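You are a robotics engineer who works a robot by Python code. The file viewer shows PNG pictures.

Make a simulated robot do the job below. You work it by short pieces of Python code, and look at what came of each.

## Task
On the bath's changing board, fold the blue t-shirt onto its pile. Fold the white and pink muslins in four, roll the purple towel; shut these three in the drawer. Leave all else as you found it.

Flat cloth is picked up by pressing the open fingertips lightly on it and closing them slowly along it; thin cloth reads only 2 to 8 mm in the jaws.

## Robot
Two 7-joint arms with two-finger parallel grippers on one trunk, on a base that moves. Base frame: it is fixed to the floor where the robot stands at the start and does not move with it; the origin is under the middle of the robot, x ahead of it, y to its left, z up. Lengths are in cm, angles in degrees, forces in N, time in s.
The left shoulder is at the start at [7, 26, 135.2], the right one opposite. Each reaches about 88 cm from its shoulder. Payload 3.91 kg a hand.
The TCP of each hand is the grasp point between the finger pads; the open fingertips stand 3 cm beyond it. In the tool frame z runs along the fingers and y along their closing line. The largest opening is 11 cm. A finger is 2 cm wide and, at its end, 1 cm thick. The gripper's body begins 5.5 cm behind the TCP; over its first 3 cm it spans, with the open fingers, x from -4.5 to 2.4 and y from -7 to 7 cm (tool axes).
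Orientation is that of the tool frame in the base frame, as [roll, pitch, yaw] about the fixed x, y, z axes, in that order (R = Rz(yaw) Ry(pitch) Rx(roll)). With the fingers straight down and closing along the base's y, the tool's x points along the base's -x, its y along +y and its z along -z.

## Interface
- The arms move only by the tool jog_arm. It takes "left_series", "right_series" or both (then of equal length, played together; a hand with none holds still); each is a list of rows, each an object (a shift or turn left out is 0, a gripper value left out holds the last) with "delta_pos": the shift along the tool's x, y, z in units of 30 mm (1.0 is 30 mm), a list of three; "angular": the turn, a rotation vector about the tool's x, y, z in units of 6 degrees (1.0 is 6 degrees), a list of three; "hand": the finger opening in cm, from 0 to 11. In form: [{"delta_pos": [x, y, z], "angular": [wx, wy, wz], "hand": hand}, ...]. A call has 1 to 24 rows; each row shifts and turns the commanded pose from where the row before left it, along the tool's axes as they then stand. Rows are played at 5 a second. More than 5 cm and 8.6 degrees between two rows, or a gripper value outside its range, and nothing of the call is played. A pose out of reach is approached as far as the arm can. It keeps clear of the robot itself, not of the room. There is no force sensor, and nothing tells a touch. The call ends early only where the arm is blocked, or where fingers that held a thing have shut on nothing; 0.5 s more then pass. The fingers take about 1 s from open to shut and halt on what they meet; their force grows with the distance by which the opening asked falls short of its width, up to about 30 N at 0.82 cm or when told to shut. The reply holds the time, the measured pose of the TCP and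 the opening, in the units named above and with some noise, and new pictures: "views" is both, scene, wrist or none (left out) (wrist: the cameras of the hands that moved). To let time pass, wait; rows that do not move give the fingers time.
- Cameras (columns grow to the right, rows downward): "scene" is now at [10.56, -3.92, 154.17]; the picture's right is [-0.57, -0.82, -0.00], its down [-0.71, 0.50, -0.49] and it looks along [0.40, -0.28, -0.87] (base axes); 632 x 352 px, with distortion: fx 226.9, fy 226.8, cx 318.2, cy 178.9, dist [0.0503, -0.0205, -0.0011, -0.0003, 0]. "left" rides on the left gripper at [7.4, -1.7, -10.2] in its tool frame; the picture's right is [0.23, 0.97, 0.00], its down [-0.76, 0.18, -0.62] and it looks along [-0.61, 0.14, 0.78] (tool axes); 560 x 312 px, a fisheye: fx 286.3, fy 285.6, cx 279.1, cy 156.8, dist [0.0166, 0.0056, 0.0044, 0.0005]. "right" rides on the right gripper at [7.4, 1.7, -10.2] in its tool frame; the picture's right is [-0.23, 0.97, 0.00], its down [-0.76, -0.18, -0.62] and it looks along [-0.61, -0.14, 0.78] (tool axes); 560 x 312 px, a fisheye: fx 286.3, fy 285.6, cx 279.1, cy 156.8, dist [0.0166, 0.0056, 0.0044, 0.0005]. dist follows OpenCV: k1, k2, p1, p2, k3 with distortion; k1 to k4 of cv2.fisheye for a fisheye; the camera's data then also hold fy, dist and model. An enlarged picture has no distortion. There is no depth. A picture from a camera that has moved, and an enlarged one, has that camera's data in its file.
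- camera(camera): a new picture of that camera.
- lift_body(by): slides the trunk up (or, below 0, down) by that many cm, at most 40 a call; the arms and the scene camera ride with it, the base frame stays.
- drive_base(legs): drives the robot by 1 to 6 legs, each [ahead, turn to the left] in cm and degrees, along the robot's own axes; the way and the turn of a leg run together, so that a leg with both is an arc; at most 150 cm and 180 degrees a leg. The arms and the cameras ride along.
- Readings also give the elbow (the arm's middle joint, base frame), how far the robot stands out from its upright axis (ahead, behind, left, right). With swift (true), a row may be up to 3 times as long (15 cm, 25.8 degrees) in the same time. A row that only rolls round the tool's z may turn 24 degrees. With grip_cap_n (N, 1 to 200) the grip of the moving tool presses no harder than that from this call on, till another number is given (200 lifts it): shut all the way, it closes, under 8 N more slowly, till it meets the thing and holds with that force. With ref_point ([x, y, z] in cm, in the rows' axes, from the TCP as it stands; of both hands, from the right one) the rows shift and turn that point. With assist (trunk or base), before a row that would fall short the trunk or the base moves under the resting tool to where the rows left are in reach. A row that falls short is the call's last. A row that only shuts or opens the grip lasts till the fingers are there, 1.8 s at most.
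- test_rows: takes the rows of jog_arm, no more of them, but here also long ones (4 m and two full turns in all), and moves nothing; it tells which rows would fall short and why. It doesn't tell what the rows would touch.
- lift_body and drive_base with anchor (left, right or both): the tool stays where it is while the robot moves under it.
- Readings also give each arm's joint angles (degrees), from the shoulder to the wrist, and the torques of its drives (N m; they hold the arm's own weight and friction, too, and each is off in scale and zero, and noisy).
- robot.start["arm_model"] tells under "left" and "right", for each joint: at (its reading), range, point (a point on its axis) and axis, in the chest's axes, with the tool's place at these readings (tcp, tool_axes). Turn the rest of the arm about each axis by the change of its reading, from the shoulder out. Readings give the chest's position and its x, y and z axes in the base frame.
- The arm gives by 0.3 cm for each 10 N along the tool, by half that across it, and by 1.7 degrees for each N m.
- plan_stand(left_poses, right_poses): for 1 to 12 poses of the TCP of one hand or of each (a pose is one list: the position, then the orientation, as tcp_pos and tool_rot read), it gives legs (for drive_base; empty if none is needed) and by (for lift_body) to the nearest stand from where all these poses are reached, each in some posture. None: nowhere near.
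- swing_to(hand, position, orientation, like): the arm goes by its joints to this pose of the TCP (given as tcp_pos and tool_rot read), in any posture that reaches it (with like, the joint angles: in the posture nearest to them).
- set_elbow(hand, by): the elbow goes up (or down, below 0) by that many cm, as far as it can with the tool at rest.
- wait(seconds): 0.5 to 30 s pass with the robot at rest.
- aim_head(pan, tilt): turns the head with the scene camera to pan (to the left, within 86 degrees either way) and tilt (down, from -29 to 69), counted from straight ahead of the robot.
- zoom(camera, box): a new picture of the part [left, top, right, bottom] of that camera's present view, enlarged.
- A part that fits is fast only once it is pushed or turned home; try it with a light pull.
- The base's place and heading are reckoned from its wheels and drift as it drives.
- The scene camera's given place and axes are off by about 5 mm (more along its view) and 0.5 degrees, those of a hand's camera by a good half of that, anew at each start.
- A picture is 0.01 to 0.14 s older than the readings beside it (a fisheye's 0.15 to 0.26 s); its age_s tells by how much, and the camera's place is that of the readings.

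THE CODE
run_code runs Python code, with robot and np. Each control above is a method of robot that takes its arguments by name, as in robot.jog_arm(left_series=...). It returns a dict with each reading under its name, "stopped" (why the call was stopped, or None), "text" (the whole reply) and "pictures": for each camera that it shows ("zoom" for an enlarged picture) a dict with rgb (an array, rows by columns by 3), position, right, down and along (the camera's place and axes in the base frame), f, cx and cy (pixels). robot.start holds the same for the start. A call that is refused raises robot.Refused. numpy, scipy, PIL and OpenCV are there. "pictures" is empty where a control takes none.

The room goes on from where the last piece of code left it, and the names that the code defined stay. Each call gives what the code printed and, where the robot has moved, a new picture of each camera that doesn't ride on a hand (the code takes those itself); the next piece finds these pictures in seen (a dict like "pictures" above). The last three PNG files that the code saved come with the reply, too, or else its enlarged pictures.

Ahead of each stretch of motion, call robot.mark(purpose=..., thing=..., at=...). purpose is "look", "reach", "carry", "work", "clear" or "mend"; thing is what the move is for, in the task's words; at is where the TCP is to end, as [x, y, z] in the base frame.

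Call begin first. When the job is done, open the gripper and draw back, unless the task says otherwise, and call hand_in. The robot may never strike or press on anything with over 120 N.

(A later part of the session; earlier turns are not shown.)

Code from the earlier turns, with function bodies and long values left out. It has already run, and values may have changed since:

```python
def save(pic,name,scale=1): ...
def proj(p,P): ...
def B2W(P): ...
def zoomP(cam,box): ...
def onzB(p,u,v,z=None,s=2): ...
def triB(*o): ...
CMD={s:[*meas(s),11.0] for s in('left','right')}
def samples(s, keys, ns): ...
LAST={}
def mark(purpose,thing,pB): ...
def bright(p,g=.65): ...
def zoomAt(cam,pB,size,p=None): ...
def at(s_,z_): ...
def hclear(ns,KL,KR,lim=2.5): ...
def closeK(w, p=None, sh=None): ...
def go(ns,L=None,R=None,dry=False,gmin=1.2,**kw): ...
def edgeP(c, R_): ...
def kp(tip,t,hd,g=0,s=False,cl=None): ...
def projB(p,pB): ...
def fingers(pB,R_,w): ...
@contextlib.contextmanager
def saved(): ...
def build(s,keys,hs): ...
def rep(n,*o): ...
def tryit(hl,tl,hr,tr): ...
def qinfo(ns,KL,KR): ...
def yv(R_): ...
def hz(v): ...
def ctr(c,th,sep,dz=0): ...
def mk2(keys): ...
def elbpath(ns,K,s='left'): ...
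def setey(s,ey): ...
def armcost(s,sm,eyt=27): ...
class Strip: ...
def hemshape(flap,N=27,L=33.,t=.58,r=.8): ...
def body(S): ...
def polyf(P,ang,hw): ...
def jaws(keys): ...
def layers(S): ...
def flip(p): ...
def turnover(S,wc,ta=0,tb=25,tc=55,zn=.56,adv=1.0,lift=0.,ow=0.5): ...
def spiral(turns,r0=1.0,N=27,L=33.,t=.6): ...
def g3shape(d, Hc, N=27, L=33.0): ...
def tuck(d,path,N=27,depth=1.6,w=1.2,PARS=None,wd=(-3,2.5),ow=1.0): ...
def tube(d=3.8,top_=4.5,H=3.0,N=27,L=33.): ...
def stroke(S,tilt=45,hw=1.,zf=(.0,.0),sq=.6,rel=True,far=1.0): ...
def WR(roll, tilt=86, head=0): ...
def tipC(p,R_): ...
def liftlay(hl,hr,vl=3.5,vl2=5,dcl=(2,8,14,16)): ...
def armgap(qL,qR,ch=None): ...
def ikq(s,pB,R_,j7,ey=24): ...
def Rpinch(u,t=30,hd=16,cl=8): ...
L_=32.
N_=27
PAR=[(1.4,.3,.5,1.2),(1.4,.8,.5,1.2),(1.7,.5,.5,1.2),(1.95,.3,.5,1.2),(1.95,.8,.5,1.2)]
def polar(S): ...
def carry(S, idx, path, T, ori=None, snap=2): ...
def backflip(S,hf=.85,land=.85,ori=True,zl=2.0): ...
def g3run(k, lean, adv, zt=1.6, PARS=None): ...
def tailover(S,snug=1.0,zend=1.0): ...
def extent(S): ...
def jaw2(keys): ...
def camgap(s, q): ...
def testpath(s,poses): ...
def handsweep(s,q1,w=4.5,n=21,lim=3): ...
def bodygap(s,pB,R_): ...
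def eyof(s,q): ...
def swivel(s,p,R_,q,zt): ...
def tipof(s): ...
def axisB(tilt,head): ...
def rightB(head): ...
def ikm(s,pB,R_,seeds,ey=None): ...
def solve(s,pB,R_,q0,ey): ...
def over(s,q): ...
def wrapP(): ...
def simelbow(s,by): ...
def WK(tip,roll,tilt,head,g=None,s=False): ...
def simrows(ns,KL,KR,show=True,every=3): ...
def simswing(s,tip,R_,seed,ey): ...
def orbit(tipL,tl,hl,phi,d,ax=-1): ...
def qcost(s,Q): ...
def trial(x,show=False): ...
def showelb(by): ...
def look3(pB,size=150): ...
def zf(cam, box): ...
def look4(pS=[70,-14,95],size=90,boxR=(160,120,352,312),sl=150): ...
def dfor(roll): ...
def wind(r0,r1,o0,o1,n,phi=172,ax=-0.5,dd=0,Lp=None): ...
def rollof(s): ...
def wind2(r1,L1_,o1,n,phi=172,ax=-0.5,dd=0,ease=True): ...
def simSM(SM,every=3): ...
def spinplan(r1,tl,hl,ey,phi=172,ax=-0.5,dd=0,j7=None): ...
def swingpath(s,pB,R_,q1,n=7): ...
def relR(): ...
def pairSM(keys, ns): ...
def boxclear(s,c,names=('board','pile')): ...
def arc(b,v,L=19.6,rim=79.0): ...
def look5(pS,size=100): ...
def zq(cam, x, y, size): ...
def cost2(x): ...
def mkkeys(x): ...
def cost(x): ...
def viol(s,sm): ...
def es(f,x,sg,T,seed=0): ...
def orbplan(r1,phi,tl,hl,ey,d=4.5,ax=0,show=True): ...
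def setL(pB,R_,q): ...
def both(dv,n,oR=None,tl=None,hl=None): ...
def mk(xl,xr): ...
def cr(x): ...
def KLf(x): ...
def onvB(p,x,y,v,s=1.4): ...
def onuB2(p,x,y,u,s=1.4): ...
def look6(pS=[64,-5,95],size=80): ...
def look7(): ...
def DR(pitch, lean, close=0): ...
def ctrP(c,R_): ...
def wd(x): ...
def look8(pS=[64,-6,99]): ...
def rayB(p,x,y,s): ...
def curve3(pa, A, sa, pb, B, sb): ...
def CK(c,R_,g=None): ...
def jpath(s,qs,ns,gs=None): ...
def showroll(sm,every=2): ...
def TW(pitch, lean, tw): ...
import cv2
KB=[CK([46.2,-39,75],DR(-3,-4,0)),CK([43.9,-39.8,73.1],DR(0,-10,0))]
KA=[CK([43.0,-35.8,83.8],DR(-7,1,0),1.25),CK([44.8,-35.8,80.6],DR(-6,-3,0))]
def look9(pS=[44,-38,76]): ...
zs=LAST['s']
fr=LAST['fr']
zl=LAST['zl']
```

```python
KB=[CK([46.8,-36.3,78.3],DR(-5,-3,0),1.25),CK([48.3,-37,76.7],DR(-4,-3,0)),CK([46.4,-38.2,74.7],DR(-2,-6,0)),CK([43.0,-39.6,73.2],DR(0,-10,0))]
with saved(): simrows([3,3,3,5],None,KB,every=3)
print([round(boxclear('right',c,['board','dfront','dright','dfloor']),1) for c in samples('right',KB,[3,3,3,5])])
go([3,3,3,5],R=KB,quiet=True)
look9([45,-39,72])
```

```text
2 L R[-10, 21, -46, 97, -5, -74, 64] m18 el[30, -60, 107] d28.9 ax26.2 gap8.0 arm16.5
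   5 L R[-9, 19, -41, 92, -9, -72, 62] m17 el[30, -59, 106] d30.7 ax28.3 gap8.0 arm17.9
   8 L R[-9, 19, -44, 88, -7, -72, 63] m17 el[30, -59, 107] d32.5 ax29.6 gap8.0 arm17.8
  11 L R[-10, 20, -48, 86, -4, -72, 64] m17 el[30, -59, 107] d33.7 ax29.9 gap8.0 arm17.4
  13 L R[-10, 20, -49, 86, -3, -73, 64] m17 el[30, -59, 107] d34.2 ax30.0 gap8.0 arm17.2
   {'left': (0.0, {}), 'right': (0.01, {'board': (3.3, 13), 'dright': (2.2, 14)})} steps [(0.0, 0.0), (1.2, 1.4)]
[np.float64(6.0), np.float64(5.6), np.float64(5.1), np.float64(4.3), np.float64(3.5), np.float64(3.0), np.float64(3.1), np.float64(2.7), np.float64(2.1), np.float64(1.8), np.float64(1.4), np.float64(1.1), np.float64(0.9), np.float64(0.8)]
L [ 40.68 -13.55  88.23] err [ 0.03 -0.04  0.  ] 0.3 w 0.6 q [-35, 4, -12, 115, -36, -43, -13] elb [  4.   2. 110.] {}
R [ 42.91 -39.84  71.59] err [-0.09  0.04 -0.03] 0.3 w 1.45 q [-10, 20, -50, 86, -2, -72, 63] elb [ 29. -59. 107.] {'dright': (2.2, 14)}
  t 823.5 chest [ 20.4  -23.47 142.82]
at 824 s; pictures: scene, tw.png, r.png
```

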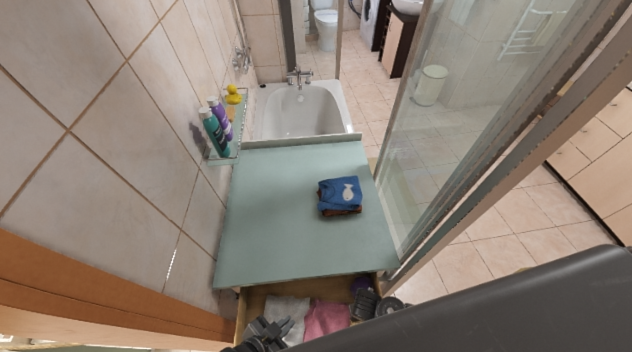

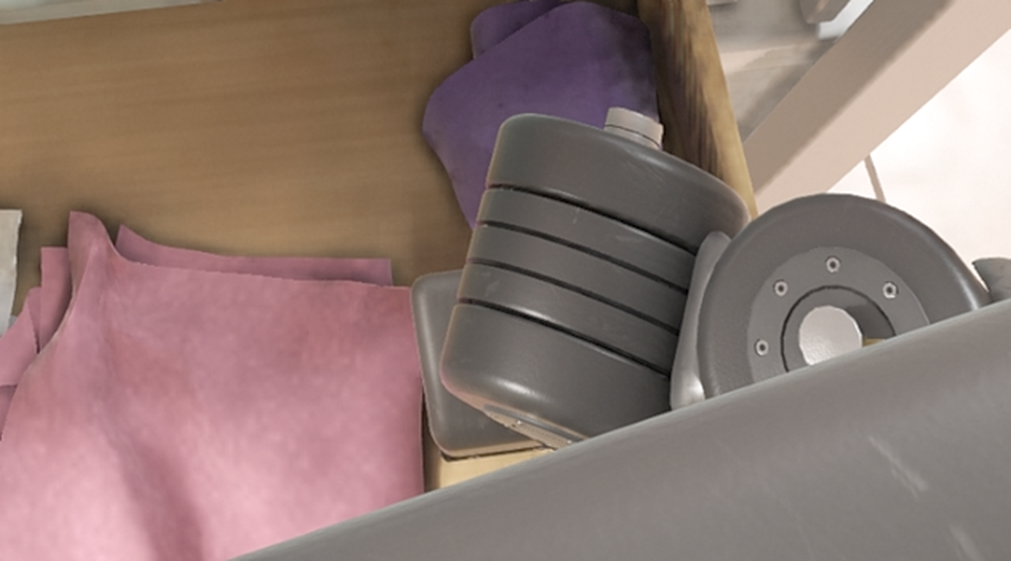

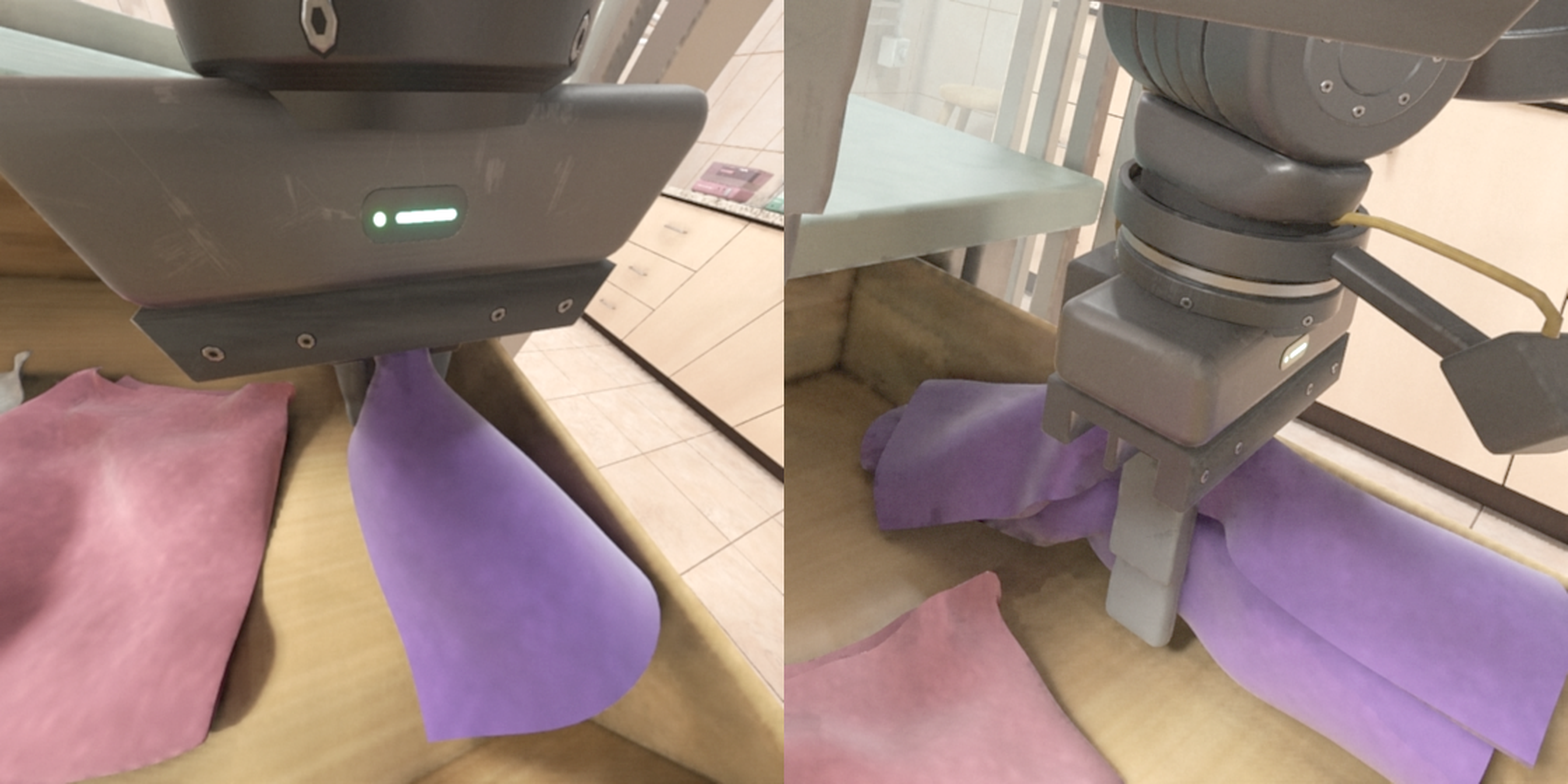

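```python
KB=[CK([43.0,-39.4,73.2],DR(0,-10,0),4.0),CK([43.0,-38.4,73.5],DR(0,-9,0),5.6),CK([43.0,-38.3,73.8],DR(0,-8,0),7.0)]
print([round(boxclear('right',c,['board','dfront','dright']),1) for c in samples('right',KB,[2,2,2])])
mark('clear','purple towel',KB[-1][0])
go([2,2,2],R=KB,quiet=True)
look9([44,-39,72])
```

```text
[np.float64(1.0), np.float64(0.4), np.float64(0.4), np.float64(0.7), np.float64(0.3), np.float64(0.1)]
L [ 40.69 -13.53  88.22] err [ 0.04 -0.03 -0.01] 0.3 w 0.6 q [-35, 4, -12, 115, -36, -43, -13] elb [  4.   2. 110.] {}
R [ 43.03 -38.48  72.21] err [ 0.03  0.04 -0.01] 0.1 w 6.95 q [-10, 19, -48, 87, -3, -73, 63] elb [ 29. -59. 107.] {'dright': (3.2, 14)}
  t 830.0 chest [ 20.4  -23.45 142.82]
at 830 s; pictures: scene, tw.png, r.png
```

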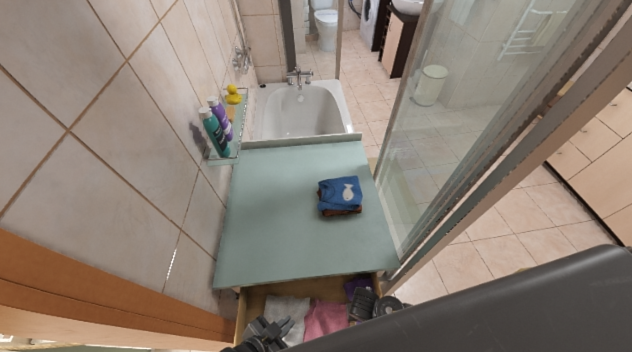

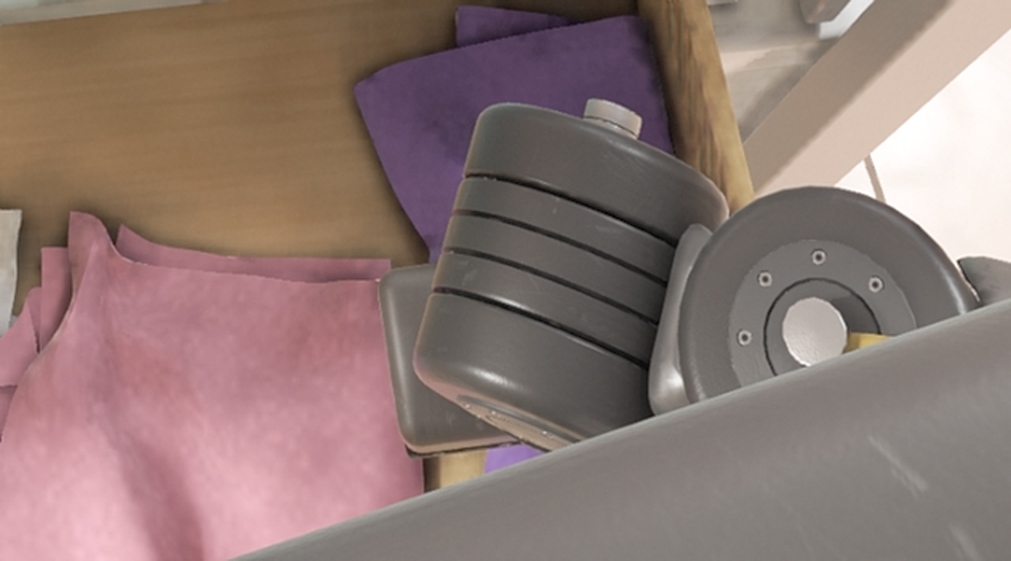

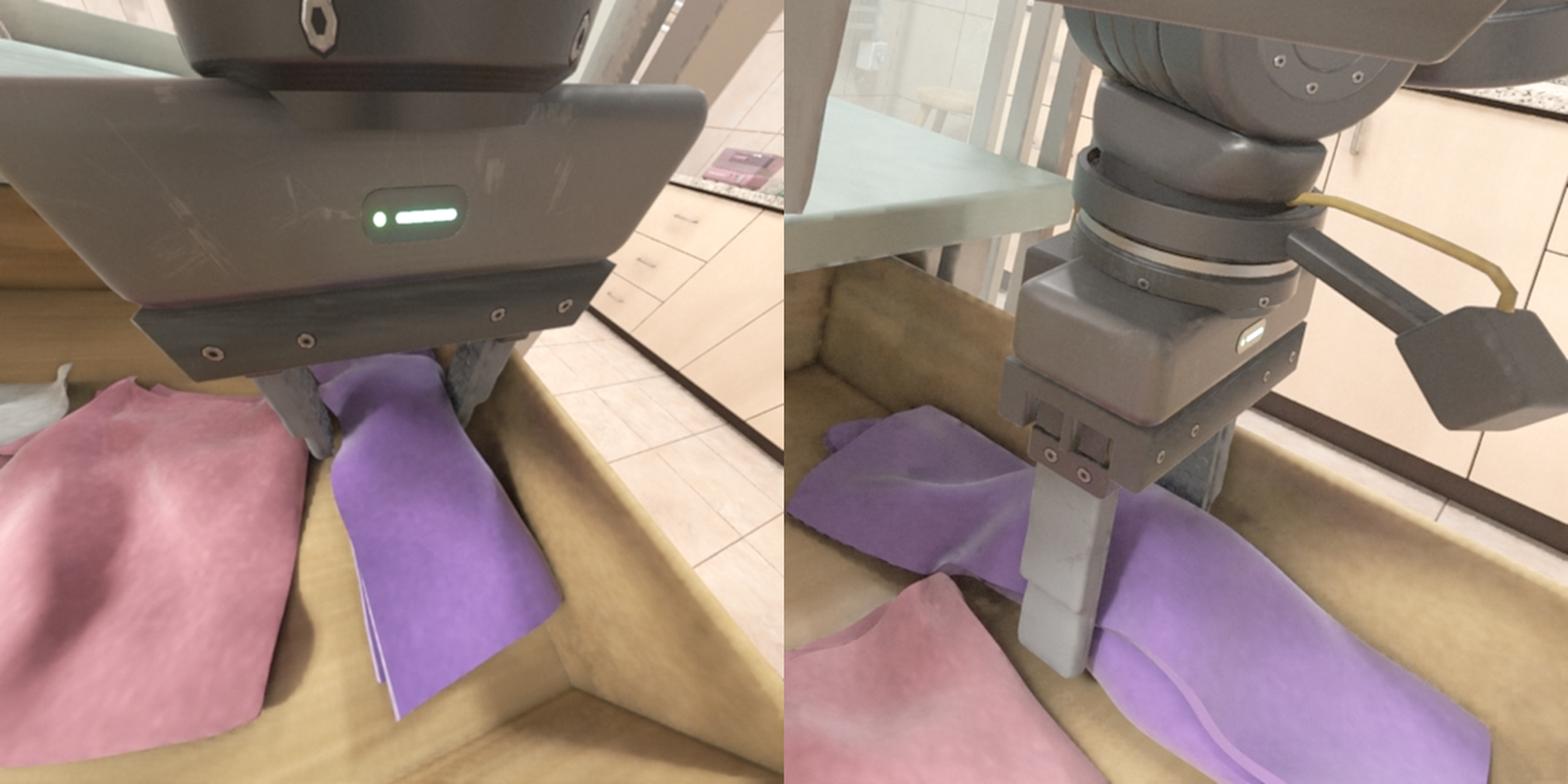

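```python
a=zoomAt('left',[34,-39,70],110);b=zoomAt('left',[52,-39,70],110);LAST['za']=a;LAST['zb']=b
save(np.hstack([bright(b,.5),bright(a,.65)]),'r.png',1.4)
c=zoomAt('right',[34,-39,70],190);LAST['zc']=c;save(bright(c,.7),'zc.png',1.6)
zs=LAST['s'];fr=LAST['fr']
print('far',[onzB(zs,x,y,69.5,1.6).round(1).tolist() for x,y in[(355,88),(460,8),(565,15),(640,17),(430,260)]])
print('near',[onzB(fr,x,y,70,1.4).round(1).tolist() for x,y in[(397,720),(380,683),(562,603),(333,490),(490,470)]])
```

```text
far [[53.3, -33.1, 69.5], [55.7, -37.5, 69.5], [55.0, -41.4, 69.5], [54.6, -44.2, 69.5], [47.3, -34.8, 69.5]]
near [[32.4, -36.6, 70.0], [33.3, -36.2, 70.0], [33.5, -44.0, 70.0], [39.7, -35.2, 70.0], [39.2, -43.7, 70.0]]
at 830 s; pictures: r.png, zc.png
```

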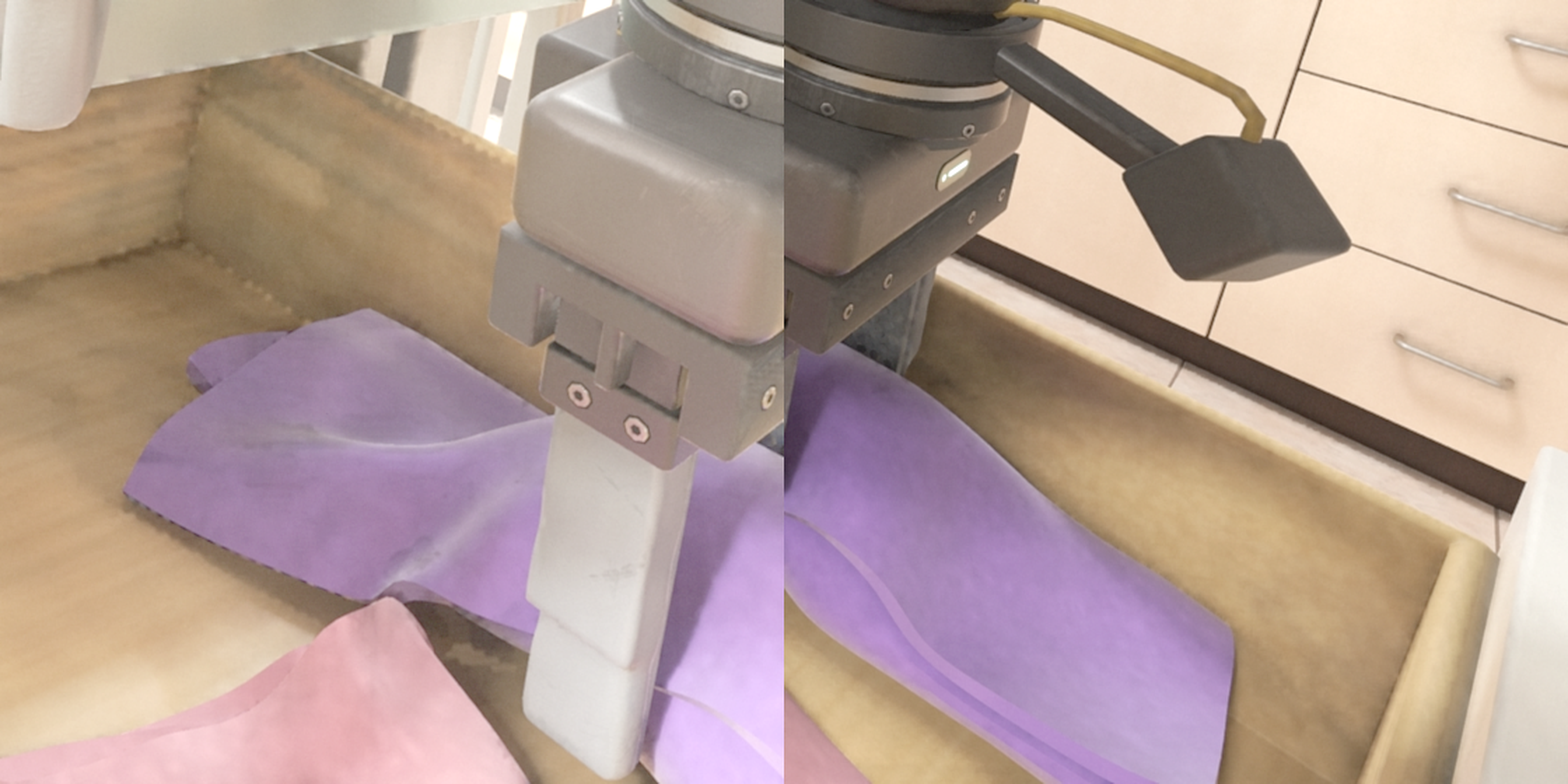

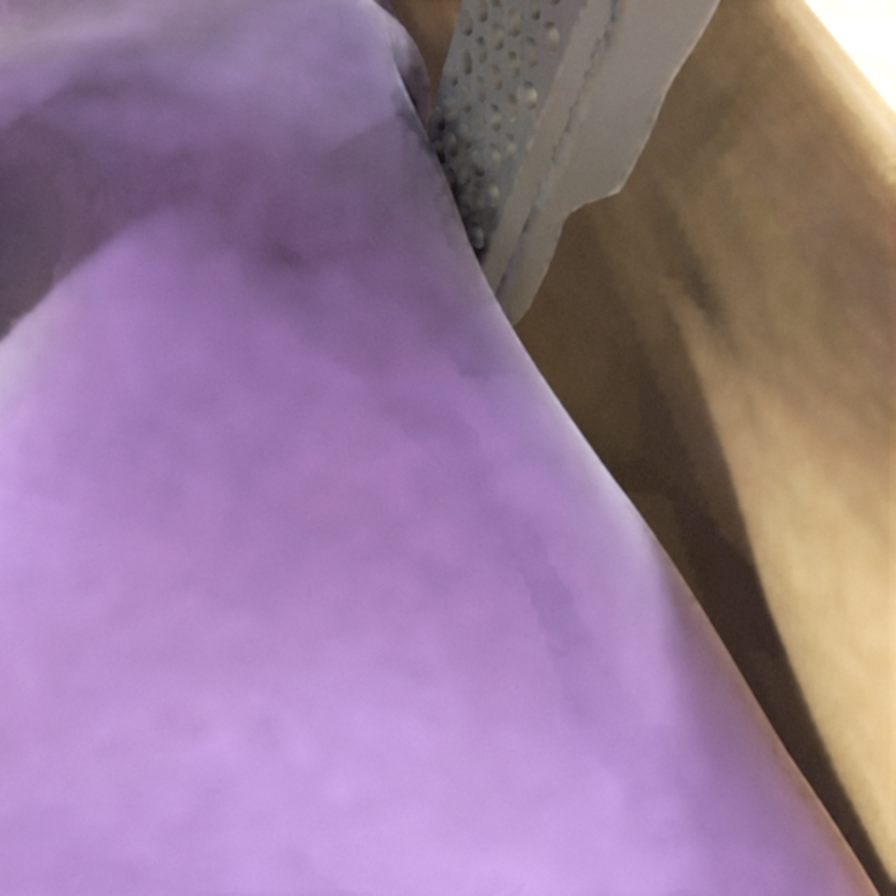

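```python
import linecache,re
names=sorted([k for k in linecache.cache if re.fullmatch(r'code\d+',k)],key=lambda k:int(k[4:]))
print(len(names),names[:3],names[-3:])
src={int(k[4:]):''.join(linecache.cache[k][2]) for k in names}
tw=[i for i in src if 'purple' in src[i]]
print(tw)
for i in tw:
    if i>500: break
    ls=[l.strip() for l in src[i].split('\n') if re.search(r'mark\(|^\s*go\(|swing\(|drive_base|lift_body',l)]
    print(i,' | '.join(l[:210] for l in ls)[:420])
```

```text
526 ['code0', 'code1', 'code2'] ['code523', 'code524', 'code525']
[293, 302, 304, 314, 330, 333, 334, 340, 344, 346, 348, 350, 358, 359, 362, 365, 367, 370, 374, 377, 383, 392, 396, 403, 404, 407, 410, 414, 417, 421, 426, 427, 431, 434, 440, 446, 450, 452, 453, 456, 462, 466, 470, 471, 472, 475, 477, 480, 482, 483, 488, 490, 493, 495, 496, 497, 502, 508, 514, 516, 520, 523, 525]
293 mark('reach','purple towel',[97,-43,90]) | r=upd(robot.drive_base(legs=[[0,24]]));print(r['stopped'],basepose());resync()
302 mark('reach','purple towel',gR) | swing('right',pre,RRg,q2) | go([3]+nc,R=[(gR,RRg,wR,'s')]+kk,quiet=True)
304 mark('carry','purple towel',KR[-1][0]) | go(ns,R=KR,quiet=True)
314 mark('carry','purple towel',KR[-1][0]) | go(ns,L=KL,R=KR)
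330 mark('carry','purple towel',KR[-1][0]) | go([4,4],R=KR,quiet=True)
333 mark('reach','purple towel',gL) | swing('left',hov,RL,q)
334 mark('reach','purple towel',gL) | go([3,2],L=[(gL+[-.3,.1,1.3],RL,w0),(gL,RL,w0,'s')],quiet=True) | go(ns,L=K,quiet=True)
340 mark('work','purple towel',pH) | go(ns,L=KL,R=KR,quiet=True) | q,e=bestq('left',pH,RH,ey=22.7);swingcheck('left',q);swing('left',pH,RH,q)
344 mark('work','purple towel',R2[-1][0]) | go(n2,L=L2,R=R2,quiet=True)
346 mark('clear','purple towel',KR[-1][0]) | go(ns,L=KL,R=KR,quiet=True)
348 mark('reach','purple towel',gR) | r=upd(robot.lift_body(by=-5.5));resync('left','right');status() | swing('right',hovR,RR,q)
350 mark('work','purple towel',KR[-1][0]) | go(ns,R=KR,quiet=True)
358 mark('mend','purple towel',KR[-1][0]) | go(ns,R=KR,quiet=True)
359 mark('reach','purple towel',hv) | go(ns,R=KR,quiet=True)
362 mark('reach','purple towel',gR) | go(ns,R=KR,quiet=True) | go(ns,R=K,quiet=True)
365 mark('work','purple towel',K3[-1][0]);go(n3,L=KL,R=K3,quiet=True)
367 mark('clear','purple towel',KR[-1][0]);go(ns,R=KR,quiet=True) | mark('reach','purple towel',hv);swing('right',hv,RR,q)
370 mark('work','purple towel',K3[-1][0]);go(n3,R=K3,quiet=True) | mark('clear','purple towel',KR[-1][0]);go(ns,R=KR,quiet=True)
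374 mark('reach','purple towel',gL);swing('left',pp,R_,q) | go(ns,L=KL,quiet=True)
377 mark('work','purple towel',gL) | go([2,2,1],L=[(g1,None,4.3),(g2,None,3.2,'s'),(g2,None,3.2)],quiet=True,force=True)
383 mark('work','purple towel',pL) | go(ns,L=KL,quiet=True)
392 mark('reach','purple towel',gR) | go([13,3],R=KR,dry=True);hclear([13,3],None,KR);qinfo([13,3],None,KR)
396 mark('reach','purple towel',gR2) | go([3],R=[(gR2,None,None,'s')],quiet=True) | go(ns,R=K,quiet=True)
403 mark('work','purple towel',K[0][0]) | go([8],R=K)
404 mark('work','purple towel',[61,-9,101]) | r=upd(robot.lift_body(by=5.5,anchor='left'));print(r['stopped']);resync('right');status() | r=upd(robot.drive_base(legs=[[0,-9]],anchor='left'));print(r['stopped']);resync('right');status()
407 mark('work','purple towel',KR[0][0]) | go([6],L=KL,R=KR,force=True)
410 mark('work','purple towel',KR[-1][0]) | go([8,7],L=KL,R=KR,quiet=True)
414 mark('work','purple towel',KL[0][0]) | go([9],L=KL,R=KR,quiet=True)
417 mark('work','purple towel',W2B(SM['right'][-1][0]))
421 mark('work','purple towel',pB) | swing('left',pB,R_,q1)
426 mark('work','purple towel',[66.5,-18,107.5])
427 mark('work','purple towel',pB) | swing('left',pB,R_,q1)
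431 mark('work','purple towel',W2B(SM['left'][-1][0]))
434 mark('work','purple towel',W2B(SM['left'][-1][0]))
440 mark('mend','purple towel',W2B(SM['left'][-1][0]))
446 mark('mend','purple towel',[75.5,-9,106]) | swing('left',*a) | swing('left',*a)
450 mark('work','purple towel',W2B(SM['left'][-1][0]))
452 mark('clear','purple towel',KR[-1][0]) | go([3,3,4],R=KR,quiet=True)
453 mark('work','purple towel',KL[-1][0]) | go([6,6],L=KL,quiet=True)
456 mark('mend','purple towel',KL[-1][0]) | go([8,8],L=KL,quiet=True)
462 mark('carry','purple towel',tipC(tipL,RL)) | swing('left',tipC(tipL,RL),RL,qL) | mark('reach','purple towel',[65,-6,96.3])
466 mark('reach','purple towel',tipC([67.4,-1,95.5],WR(17,89,83))) | go([7],R=KR,quiet=True)
470 mark('work','purple towel',KL[0][0]) | go([4],L=KL,quiet=True)
471 mark('work','purple towel',W2B(CMD['right'][0])) | go([5],R=[(None,None,5.0)],quiet=True)
472 mark('work','purple towel',tipC(tipL,RL)) | swing('left',tipC(tipL,RL),RL,qL)
475 mark('work','purple towel',KL[-1][0]) | go([4,7],L=KL,quiet=True)
477 mark('reach','purple towel',W2B(CMD['right'][0])) | go([5],R=[(None,None,2.9)],quiet=True)
480 mark('clear','purple towel',KL[-1][0]) | go([3,6,6],L=KL,R=KR,quiet=True)
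482 mark('mend','purple towel',KR[0][0]) | go([6,1,3],L=KL,R=KR,quiet=True)
483 mark('carry','purple towel',KR[0][0]) | go([5],R=KR,quiet=True)
488 mark('mend','purple towel',[64.9,-4.6,96.8]) | go([2,5],R=[([64.7,-4.6,92.7],R3_,3.4),([64.9,-4.6,96.8],WR(7,89,83),3.4)],quiet=True)
490 mark('mend','purple towel',[64.5,-4.6,95.2]) | go([4,4],L=KL,R=KR,quiet=True)
493 mark('mend','purple towel',[64.2,-7.0,95.6]) | go([6],L=KL,R=KR,quiet=True)
495 mark('reach','purple towel',[65.0,-4.4,96.4]) | go([3,4,4,4],R=KR,quiet=True)
496 mark('clear','purple towel',[68.6,-5.2,95.6]) | go([4,4],L=KL,R=KR,quiet=True)
497 mark('clear','purple towel',[66.2,-4.9,92.3]) | go([4,5],L=KL,R=KR,quiet=True)
at 830 s; pictures: none, as the robot has not moved
```

```python
print(L_,N_,PAR)
i0=[i for i in src if 'class Strip' in src[i]];print(i0)
print(src[i0[-1]][:3800])
print('#####');print([ (i,src[i][:160].replace('\n',' ; ')) for i in range(341,357)])
```

```text
32.0 27 [(1.4, 0.3, 0.5, 1.2), (1.4, 0.8, 0.5, 1.2), (1.7, 0.5, 0.5, 1.2), (1.95, 0.3, 0.5, 1.2), (1.95, 0.8, 0.5, 1.2)]
[317, 321]
import linecache
for k,v in list(linecache.cache.items()):
    if len(v)==4:
        for i,ln in enumerate(v[2]):
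            if ln.startswith('def flip('): print(k,''.join(v[2][i:i+5]))
print([n for n in ('body','stroke','jaws','layers','polyf','S','PAR','N','t0','fl','d','hs') if any(len(v)==4 and any(l.startswith('def %s('%n) for l in v[2]) and 'class Strip' not in ''.join(v[2]) and 'hemshape' not in ''.join(v[2]) and 'def jaws' not in ''.join(v[2]) for v in linecache.cache.values())])
#####
[(341, "zl=flip(zoomP('left',[0,0,560,312]));zr=flip(zoomP('right',[0,0,560,312]));LAST['left'],LAST['right']=zl,zr ; save(np.hstack([bright(zl,.7),bright(zr,.7)]),'hands"), (342, "zs=LAST['sv'];zr=LAST['right'] ; print('C1',triB((zr,1456-784,578,1.4),(zs,878,456,2))) ; for u_ in (81,83): print(u_,[onuB(zs,x,y,u_,2).round(1).tolist() for x,y i"), (343, 'n2=[3,2,3,4] ; L2=[kp((81.5,3.5,101.5),65,16,cl=1),kp((77.5,3.5,96.5),62,17,cl=3),kp((69,3.5,89.5),55,19,cl=7),kp((59.7,3.5,81.3),46,21,cl=12,s=True)] ; R2=[kp((81.'), (344, 'R2=[kp((81.5,-21.7,101.5),65,37,cl=-21),kp((77.5,-21.7,96.5),62,40,cl=-19),kp((69,-21.7,89.5),55,46,cl=-14),kp((59.7,-21.7,81.3),46,53,cl=-8,s=True)] ; elbows(n2,'), (345, "def armgap(qL,qR,ch=None): ;     A,B_=spheres('left',qL,ch)[:-2],spheres('right',qR,ch)[:-2];D=np.linalg.norm(A[:,None,:3]-B_[None,:,:3],axis=-1)-A[:,None,3]-B_[N"), (346, "ns=[2,2,3,4] ; pr,Rr=W2B(CMD['right'][0]),CMD['right'][1];pl,Rl=W2B(CMD['left'][0]),CMD['left'][1];ar,al=W2B(Rr[:,2]),W2B(Rl[:,2]) ; pr1=pr+[-1.3,0,0] ; KR=[(pr1,None"), (347, 'w0=4.6 ; def Rpinch(u,t=30,hd=15,cl=2): ;     R_=OR(t,cl,hd);ve=-22.85+(u-56.9)*.031;c=np.array([u,ve+w0/2-.45,80.2]);g=edgeP(c,R_);f=fingers(g,R_,w0);g=g+[0,0,80.3'), (348, 'def Rpinch(u,t=30,hd=16,cl=8): ;     R_=OR(t,cl,hd);ve=-22.85+(u-56.9)*.031;c=np.array([u,ve+w0/2-.45,80.2]);g=edgeP(c,R_);f=fingers(g,R_,w0);g=g+[0,0,80.38-f[0]['), (349, "go([3],R=[(gR,RR,w0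,'s')],quiet=True) ; yh=W2B(RR[:,1]).copy();yh[2]*=.6 ; ns,K=closeK(w0,gR,yh*w0/2*.85) ; go(ns,R=K,quiet=True) ; hands(260,('right',))"), (350, "p0=W2B(CMD['right'][0]);ns=[3,3] ; KR=[(p0+[0,1.5,4],OR(32,8,17),0),(p0+[0,6,6.5],OR(35,8,18),0,'s')] ; elbows(ns,None,KR);qinfo(ns,None,KR) ; mark('work','purple tow"), (351, "zl=zoomAt('left',(66,-15,82.5),170);LAST['left']=zl;save(bright(zl,.7),'l.png',2) ; zr=zoomAt('right',(64,-17,81),312);LAST['right']=zr;save(bright(zr,.7),'r.png'"), (352, 'L_=32.;N_=27 ; PAR=[(1.4,.3,.5,1.2),(1.4,.8,.5,1.2),(1.7,.5,.5,1.2),(1.95,.3,.5,1.2),(1.95,.8,.5,1.2)] ; def polar(S): ;     o=[] ;     for X in S.X: ;         up=np.wher'), (353, 'def g3run(k,lean,adv,zt=1.6,PARS=None): ;     # k segments per leg; hand carries both legs rigidly; tips end at height zt, adv behind the laid position ;     l=L_/('), (354, 'def tailover(S,snug=1.0,zend=1.0): ;     B=body(S);nb=S.nb;idx=np.full(nb,S.N-1);p0=S.X[:,-1].copy();xf,xb,Hc=B[:,0]+.3,B[:,1],B[:,2];Lt=xf-p0[:,0] ;     # involute'), (355, "def camgap(s,q): ;     # least distance of the hand camera's box to the forearm's axis over a full turn of the last joint ;     best=99 ;     for j in range(-170,171,"), (356, "def testpath(s,poses): ;     sm=[(B2W(p),R_,CMD[s][2]) for p,R_ in poses];return robot.test_rows(**{s+'_series':torows(s,sm)})['text'] ; for t in (22,28,34,40): ;    ")]
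at 830 s; pictures: none, as the robot has not moved
```

```python
import time
def spiral(r0,p,phi_end,N=27,L=32.):
    th=np.linspace(0,30,6000);r=r0+p*th/2/np.pi;s=np.r_[0,np.cumsum(r[1:]*np.diff(th))];t=np.interp(np.linspace(0,L*1.02,N),s,th);r=r0+p*t/2/np.pi
    a=t-t[-1]+np.radians(phi_end);X=np.c_[r*np.cos(a),r*np.sin(a)];X[:,1]+=.3-X[:,1].min();return X,t[-1]/2/np.pi
def metr(X):
    E=np.diff(X,axis=0);an=np.unwrap(np.arctan2(E[:,1],E[:,0]));c=X.mean(0);sw=np.unwrap(np.arctan2(*(X-c).T[::-1]))
    return 'w%.1f h%.1f turn%.2f swept%.2f'%(np.ptp(X[:,0])+.5,np.ptp(X[:,1])+.5,(an[-1]-an[0])/2/np.pi,(sw[-1]-sw[0])/2/np.pi)
t0=time.time();allsn=[]
P3=[(1.1,.6,.5,1.2),(1.4,.6,.5,1.2),(1.7,.6,.5,1.2)]
for r0,ph in ((2.25,170),(2.25,260),(2.25,90),(1.6,260),(1.0,260)):
    X0,n=spiral(r0,.52,ph);S=Strip(X0,P3,L=32.,t=.48);S.run(1.2);allsn+=S.snaps;print(r0,ph,round(n,2),[metr(X) for X in S.X])
S.snaps=allsn;S.draw(Hh=6);print(time.time()-t0)
```

```text
2.25 170 1.89 ['w9.0 h2.2 turn1.47 swept1.94', 'w8.9 h2.2 turn1.49 swept1.94', 'w8.7 h2.6 turn1.49 swept1.94']
2.25 260 1.89 ['w8.9 h2.3 turn2.02 swept1.73', 'w8.8 h2.2 turn2.00 swept1.75', 'w8.6 h2.7 turn2.00 swept1.78']
2.25 90 1.89 ['w9.1 h2.0 turn2.01 swept1.68', 'w9.2 h2.2 turn2.06 swept1.64', 'w17.0 h2.4 turn1.00 swept1.49']
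1.6 260 2.35 ['w7.5 h2.9 turn2.44 swept2.36', 'w7.2 h3.4 turn2.37 swept2.39', 'w7.2 h3.3 turn2.01 swept2.36']
1.0 260 2.94 ['w6.4 h3.3 turn3.03 swept2.76', 'w6.1 h3.6 turn3.02 swept2.85', 'w5.7 h4.0 turn2.95 swept3.06']
4.720769882202148
at 830 s; pictures: sim.png
```

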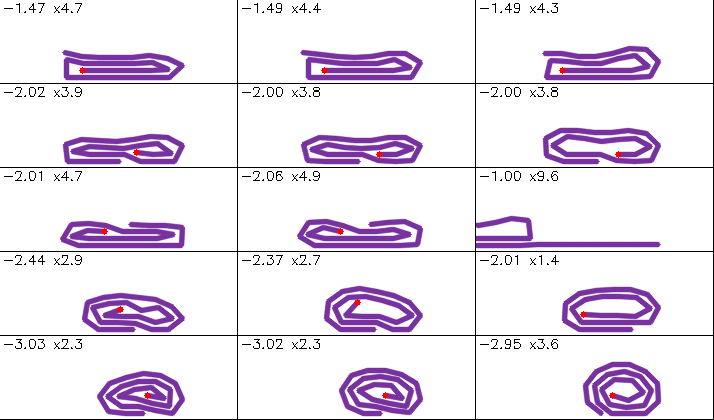

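```python
fl=flip(zoomP('left',[0,0,560,312]));a=zoomP('left',[40,150,150,260]);a=flip(a);LAST['za']=a;save(bright(a,.7),'za.png',1.8)
for P in ([32.4,-36.6,70],[33.5,-44,70]): print(proj(a,B2W(P))[0]*1.8, proj(fl,B2W(P))[0]*1.4)
save(bright(fl,.7),'fl.png',1.8)
```

```text
[ 578.9  2185.57] [598.43 595.85]
[ 601.07 1927.65] [601.88 555.79]
at 830 s; pictures: za.png, fl.png
```

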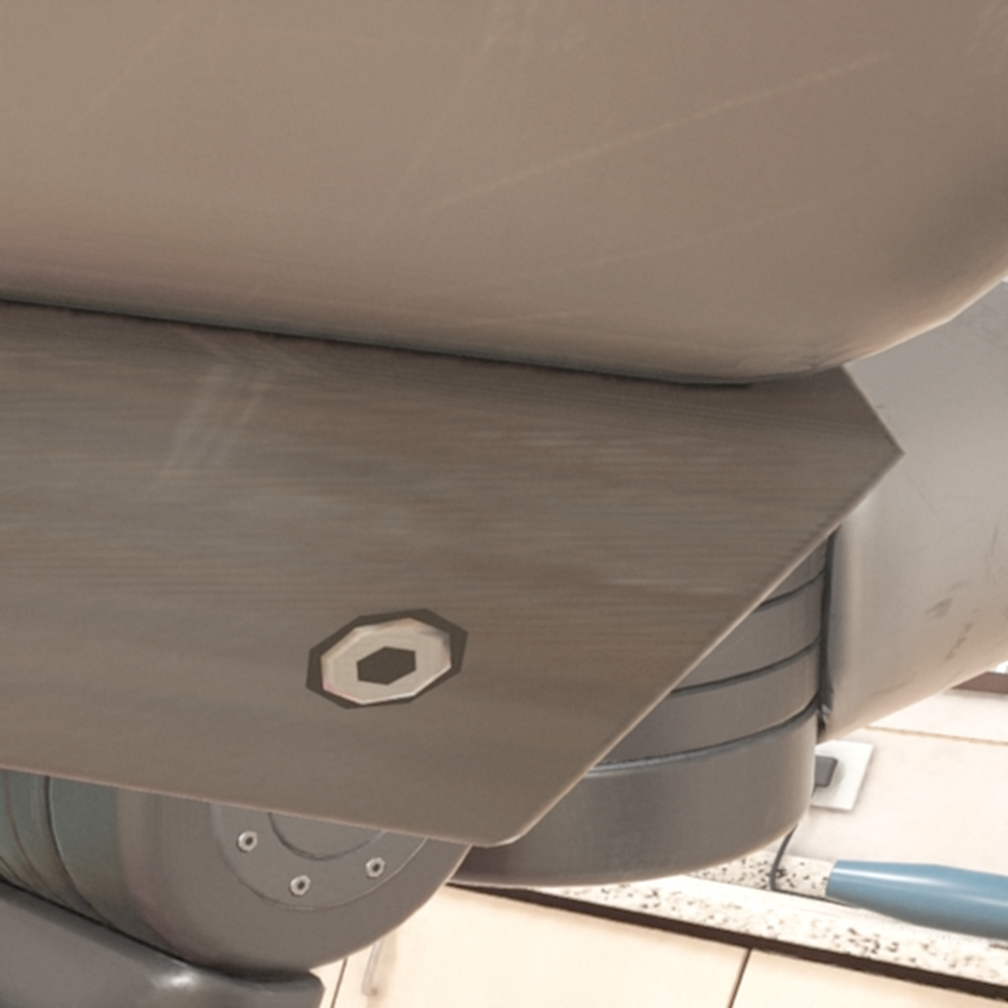

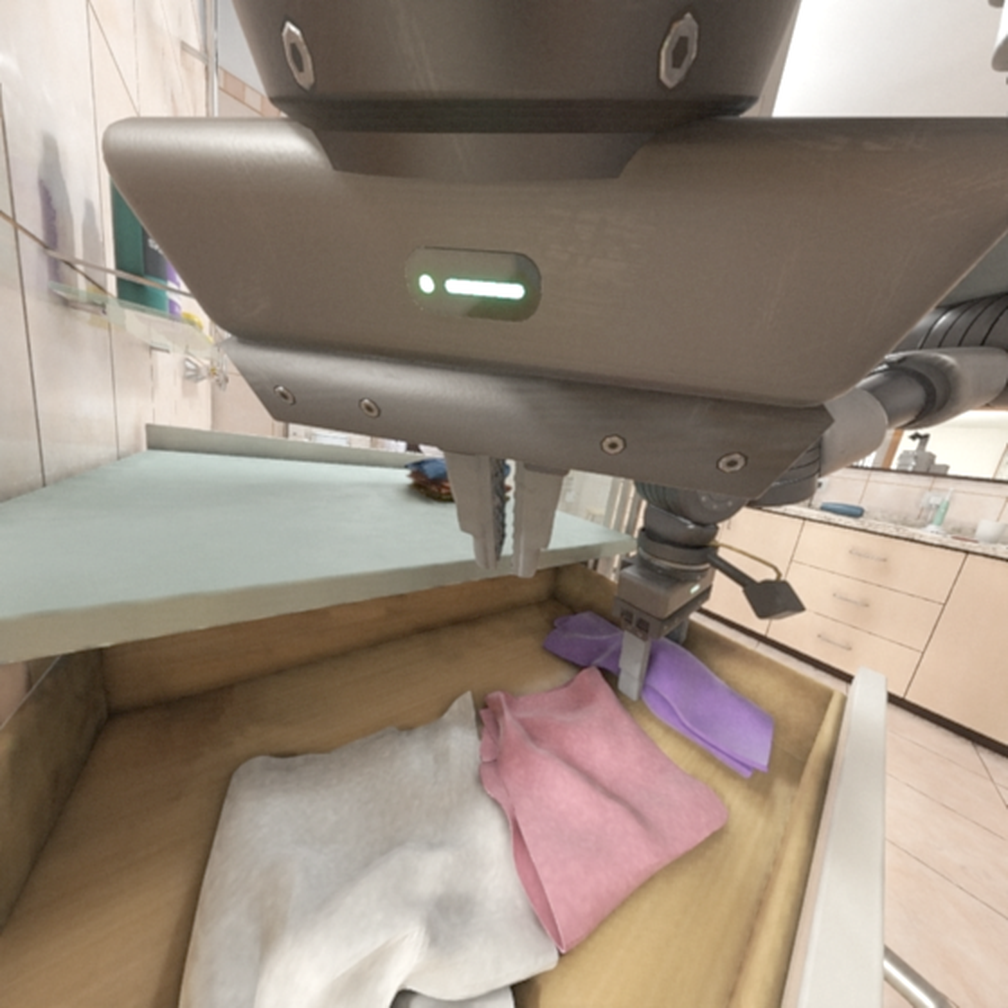

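```python
a=flip(zoomP('left',[70,30,170,110]));LAST['za']=a;save(bright(a,.7),'za.png',1.8)
print([ (proj(a,B2W(P))[0]*1.8).round(0) for P in ([32.4,-36.6,70],[33.5,-44,70],[33.3,-36.2,68])])
fl_=flip(zoomP('left',[0,0,560,312]));fr=LAST['fr']
print(triB((fr,397,720,1.4),(fl_,766,770,1.8)),triB((fr,380,683,1.4),(fl_,749,776,1.8)),triB((fr,562,603,1.4),(fl_,774,716,1.8)))
```

```text
[array([ 834., 1395.]), array([ 860., 1088.]), array([ 697., 1474.])]
(array([ 32.43, -36.64,  69.56]), array([0.11, 0.11])) (array([ 33.12, -36.31,  68.39]), array([0.15, 0.15])) (array([ 33.47, -44.09,  69.86]), array([0.02, 0.02]))
at 830 s; pictures: za.png
```

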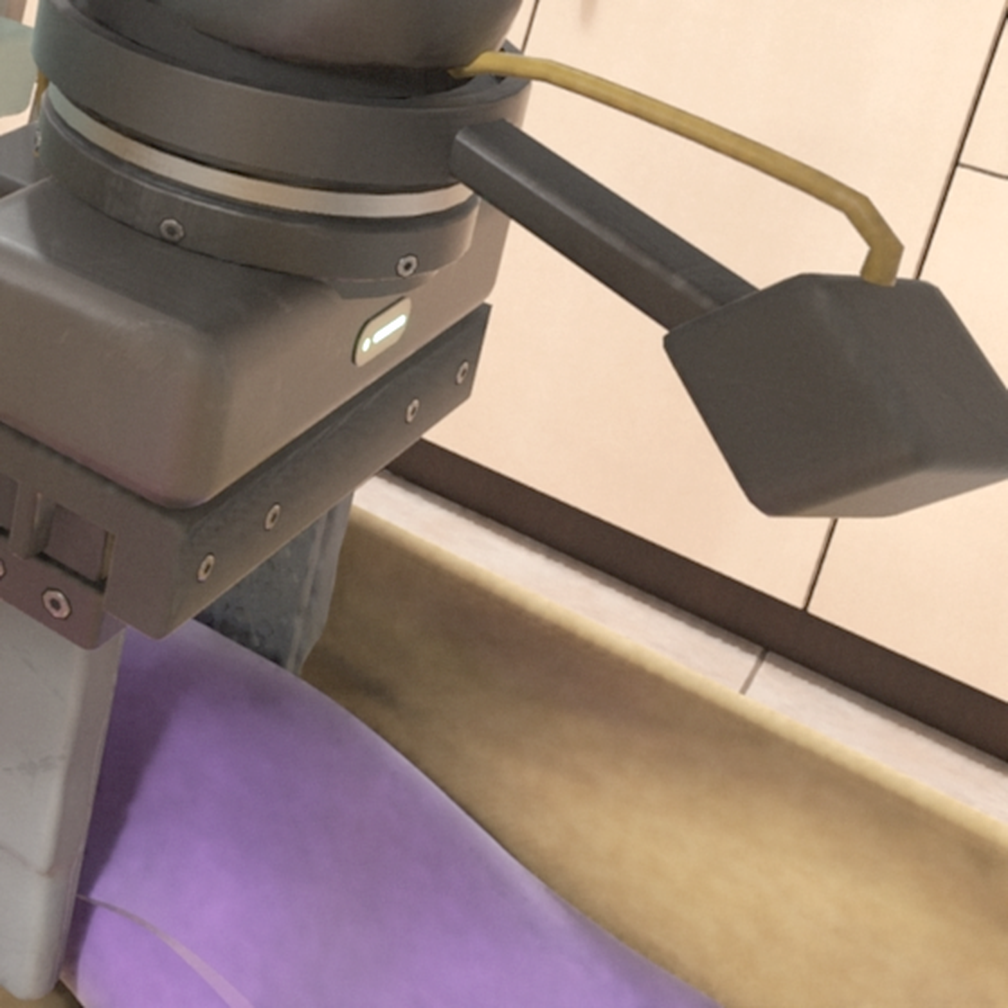

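```python
def turnover(S,depth,wid,zt,tl=20,over=0.,T=1.3):
    # rolling toward +x here is mirrored: the model rolls toward +x, node 0 is the starting edge at the rear
    X0=S.X.copy();nb=S.nb;xr=X0[:,:,0].min(1)-.22
    up=[np.where(X[:,1]>.55)[0] for X in X0]
    zc=np.array([X[X[:,0]<r+depth,1].mean() for X,r in zip(X0,xr)])
    tip0=np.c_[xr+depth,zc];M=X0[:,:,0]<(xr+depth)[:,None]
    if wid is None: wid=np.array([X[:u.max()+1,0].max()+.22-r for X,u,r in zip(X0,up,xr)])
    else: wid=np.full(nb,wid)
    loc=X0-tip0[:,None]
    for b in range(nb):
        ys=loc[b,M[b],1];nl=max(1,round(np.ptp(X0[b,:(up[b].max()+1 if len(up[b]) else 1),1])/.55)+1);sc=min(1,(nl-1)*.46/max(np.ptp(ys),1e-3));loc[b,:,1]*=sc
    free=wid-depth
    # tip path: an arc about the band's front edge
    def pose_(u):
        a=np.radians(u*(180-over_));r=free+.1;h=zc+(zt-zc)*u
        return np.c_[xr+wid-r*np.cos(np.pi*u)+over*u,h+r*np.sin(np.pi*u)*.95],np.radians((90-tl)*min(1,u*1.5))
    over_=0
    idx=np.where(M.any(0))[0]
    def pin(u):
        p,a=pose_(u);c,s=np.cos(-a),np.sin(-a);w=min(1,u*8);l=loc*w+(X0-tip0[:,None])*(1-w)
        Q=p[:,None]+np.stack([c*l[...,0]-s*l[...,1],s*l[...,0]+c*l[...,1]],-1)
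        return [(i,np.where(M[:,i,None],Q[:,i],S.X[:,i])) for i in idx]
    S.run(T,pin=pin,snap=0);S.snaps.append((S.X.copy(),None));S.run(.7)
P3=[(1.0,.5,.5,1.2),(1.25,.9,.6,1.2),(1.5,.5,.5,1.2)]
t0=time.time();N=27
X0=np.c_[np.linspace(0,32,N),np.full(N,.23)];S=Strip(X0,P3,L=32.,t=.46)
turnover(S,1.6,4.2,1.2,over=0);print([metr(X) for X in S.X])
for k in range(5):
    turnover(S,1.8,None,1.4+.45*k,over=.6);print([metr(X) for X in S.X])
def draw2(snaps,k=22,Wd=14,Hh=7):
    nb=len(snaps[0][0]);im=np.full((len(snaps)//2*Hh*k,nb*2*Wd*k//1,3),255,np.uint8)
    for j,(XX,_) in enumerate(snaps):
        for b,X in enumerate(XX):
            ox=(b*2+j%2)*Wd*k;oy=(j//2+1)*Hh*k-4;Y=X[X[:,0]<X[:,0].min()+Wd-1.5];P=np.c_[ox+(Y[:,0]-X[:,0].min()+.7)*k,oy-Y[:,1]*k].astype(np.int32)
            cv2.polylines(im,[P],False,(120,50,160),int(.36*k));cv2.circle(im,tuple(int(x) for x in P[0]),3,(255,0,0),-1);cv2.line(im,(ox,oy),(ox+Wd*k-8,oy),(0,0,0),1)
    save(im,'sim.png',1)
draw2(S.snaps,k=18);print(time.time()-t0)
```

```text
['w28.8 h1.0 turn0.50 swept0.51', 'w28.8 h1.2 turn0.51 swept0.51', 'w28.8 h1.7 turn0.58 swept0.50']
['w25.1 h2.2 turn1.00 swept0.50', 'w25.1 h2.0 turn1.00 swept0.50', 'w27.2 h1.8 turn0.50 swept0.51']
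['w20.2 h1.9 turn1.45 swept0.51', 'w20.2 h2.1 turn1.00 swept0.50', 'w22.7 h2.3 turn1.00 swept0.50']
['w13.8 h2.5 turn1.58 swept1.96', 'w12.8 h2.1 turn1.49 swept1.95', 'w15.6 h2.1 turn1.00 swept0.49']
['w9.9 h3.0 turn2.00 swept1.19', 'w11.2 h2.4 turn2.01 swept2.03', 'w12.6 h2.0 turn1.50 swept1.61']
['w9.6 h2.7 turn1.53 swept1.95', 'w19.0 h2.1 turn1.50 swept0.50', 'w19.5 h1.8 turn1.05 swept0.51']
12.179273843765259
at 830 s; pictures: sim.png
```

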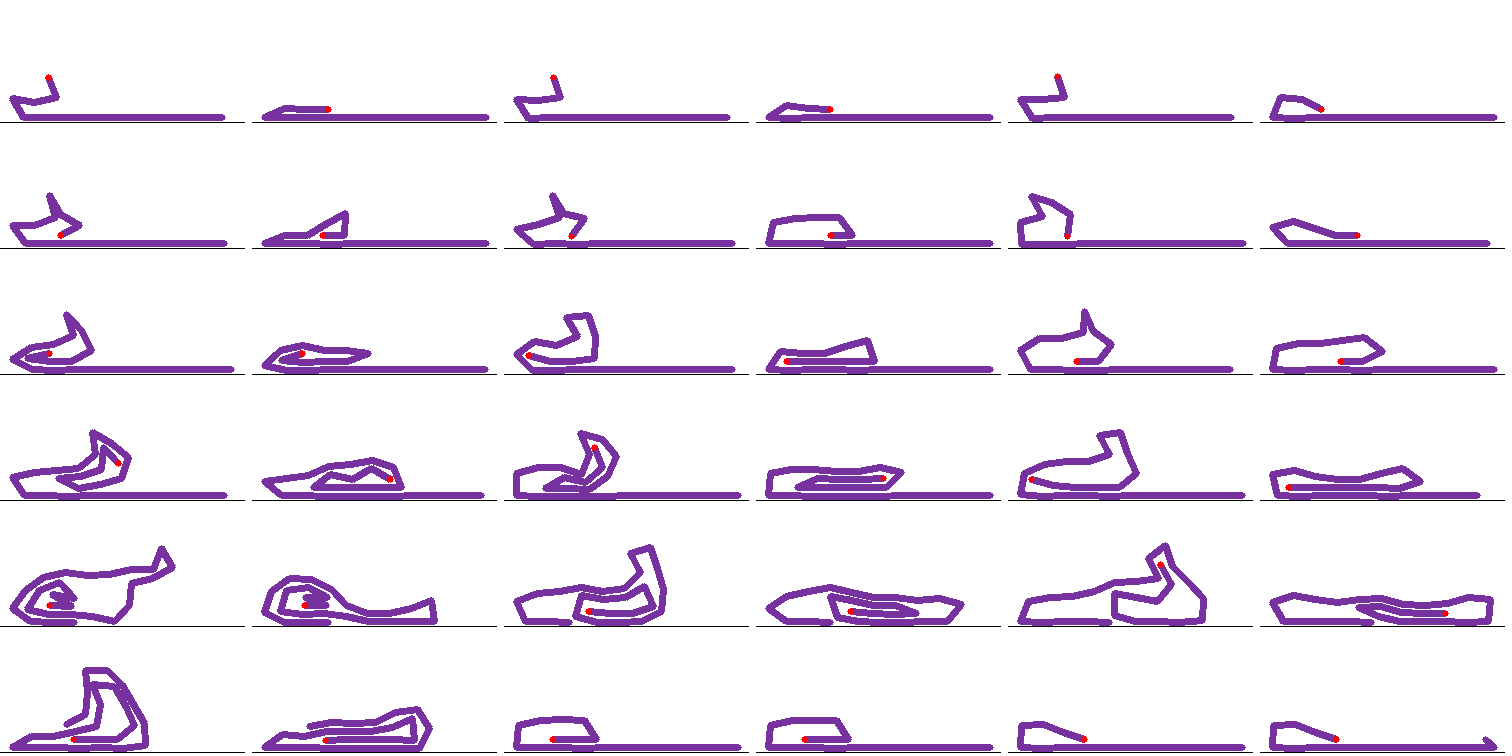

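```python
def lay(S):
    o=[]
    for X in S.X:
        E=np.diff(X,axis=0);an=np.unwrap(np.arctan2(E[:,1],E[:,0]));up=np.where(X[:,1]>.55)[0];k=up.max()+1 if len(up) else 1
        o.append('%.1f/%.2f'%(np.ptp(X[:k+1,0])+.45,(an[-1]-an[0])/2/np.pi))
    return ' '.join(o)
P3=[(1.0,.5,.5,1.2),(1.25,.9,.6,1.2),(1.4,.5,.5,1.2)]
t0=time.time();res={}
for dep,ov,tl in ((2.4,-1.0,10),(2.4,-2.0,10),(2.6,-1.,-10)):
    X0=np.c_[np.linspace(0,32,27),np.full(27,.23)];S=Strip(X0,P3,L=32.,t=.46)
    turnover(S,1.6,5.0,1.2,over=0,T=.9);out=[lay(S)]
    for k in range(4):
        turnover(S,dep,None,1.9+.45*k,tl=tl,over=ov,T=.9);out.append(lay(S))
    print(dep,ov,tl,' | '.join(out));res[(dep,ov,tl)]=S
draw2(res[(2.4,-1.0,10)].snaps+res[(2.4,-2.0,10)].snaps,k=16,Hh=6);print(time.time()-t0)
```

```text
2.4 -1.0 10 5.3/0.50 5.1/0.50 5.0/0.50 | 5.2/1.00 5.7/1.00 5.3/1.00 | 7.5/1.44 6.5/1.00 7.2/1.00 | 9.5/1.96 8.9/1.50 9.0/1.57 | 13.9/1.49 11.3/2.02 12.4/1.55
2.4 -2.0 10 5.3/0.50 5.1/0.50 5.0/0.50 | 5.6/1.00 4.7/1.00 5.0/1.00 | 7.0/1.00 6.0/1.00 6.1/1.00 | 8.8/1.50 7.3/1.50 7.4/1.36 | 10.5/1.50 9.9/1.50 10.0/1.51
2.6 -1.0 -10 5.3/0.50 5.1/0.50 5.0/0.50 | 5.9/1.00 5.8/1.00 5.4/1.00 | 7.0/1.50 7.2/1.00 7.2/1.00 | 7.2/2.02 8.9/1.50 8.8/1.50 | 11.1/2.00 13.4/1.14 12.3/2.00
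24.709486484527588
at 830 s; pictures: sim.png
```

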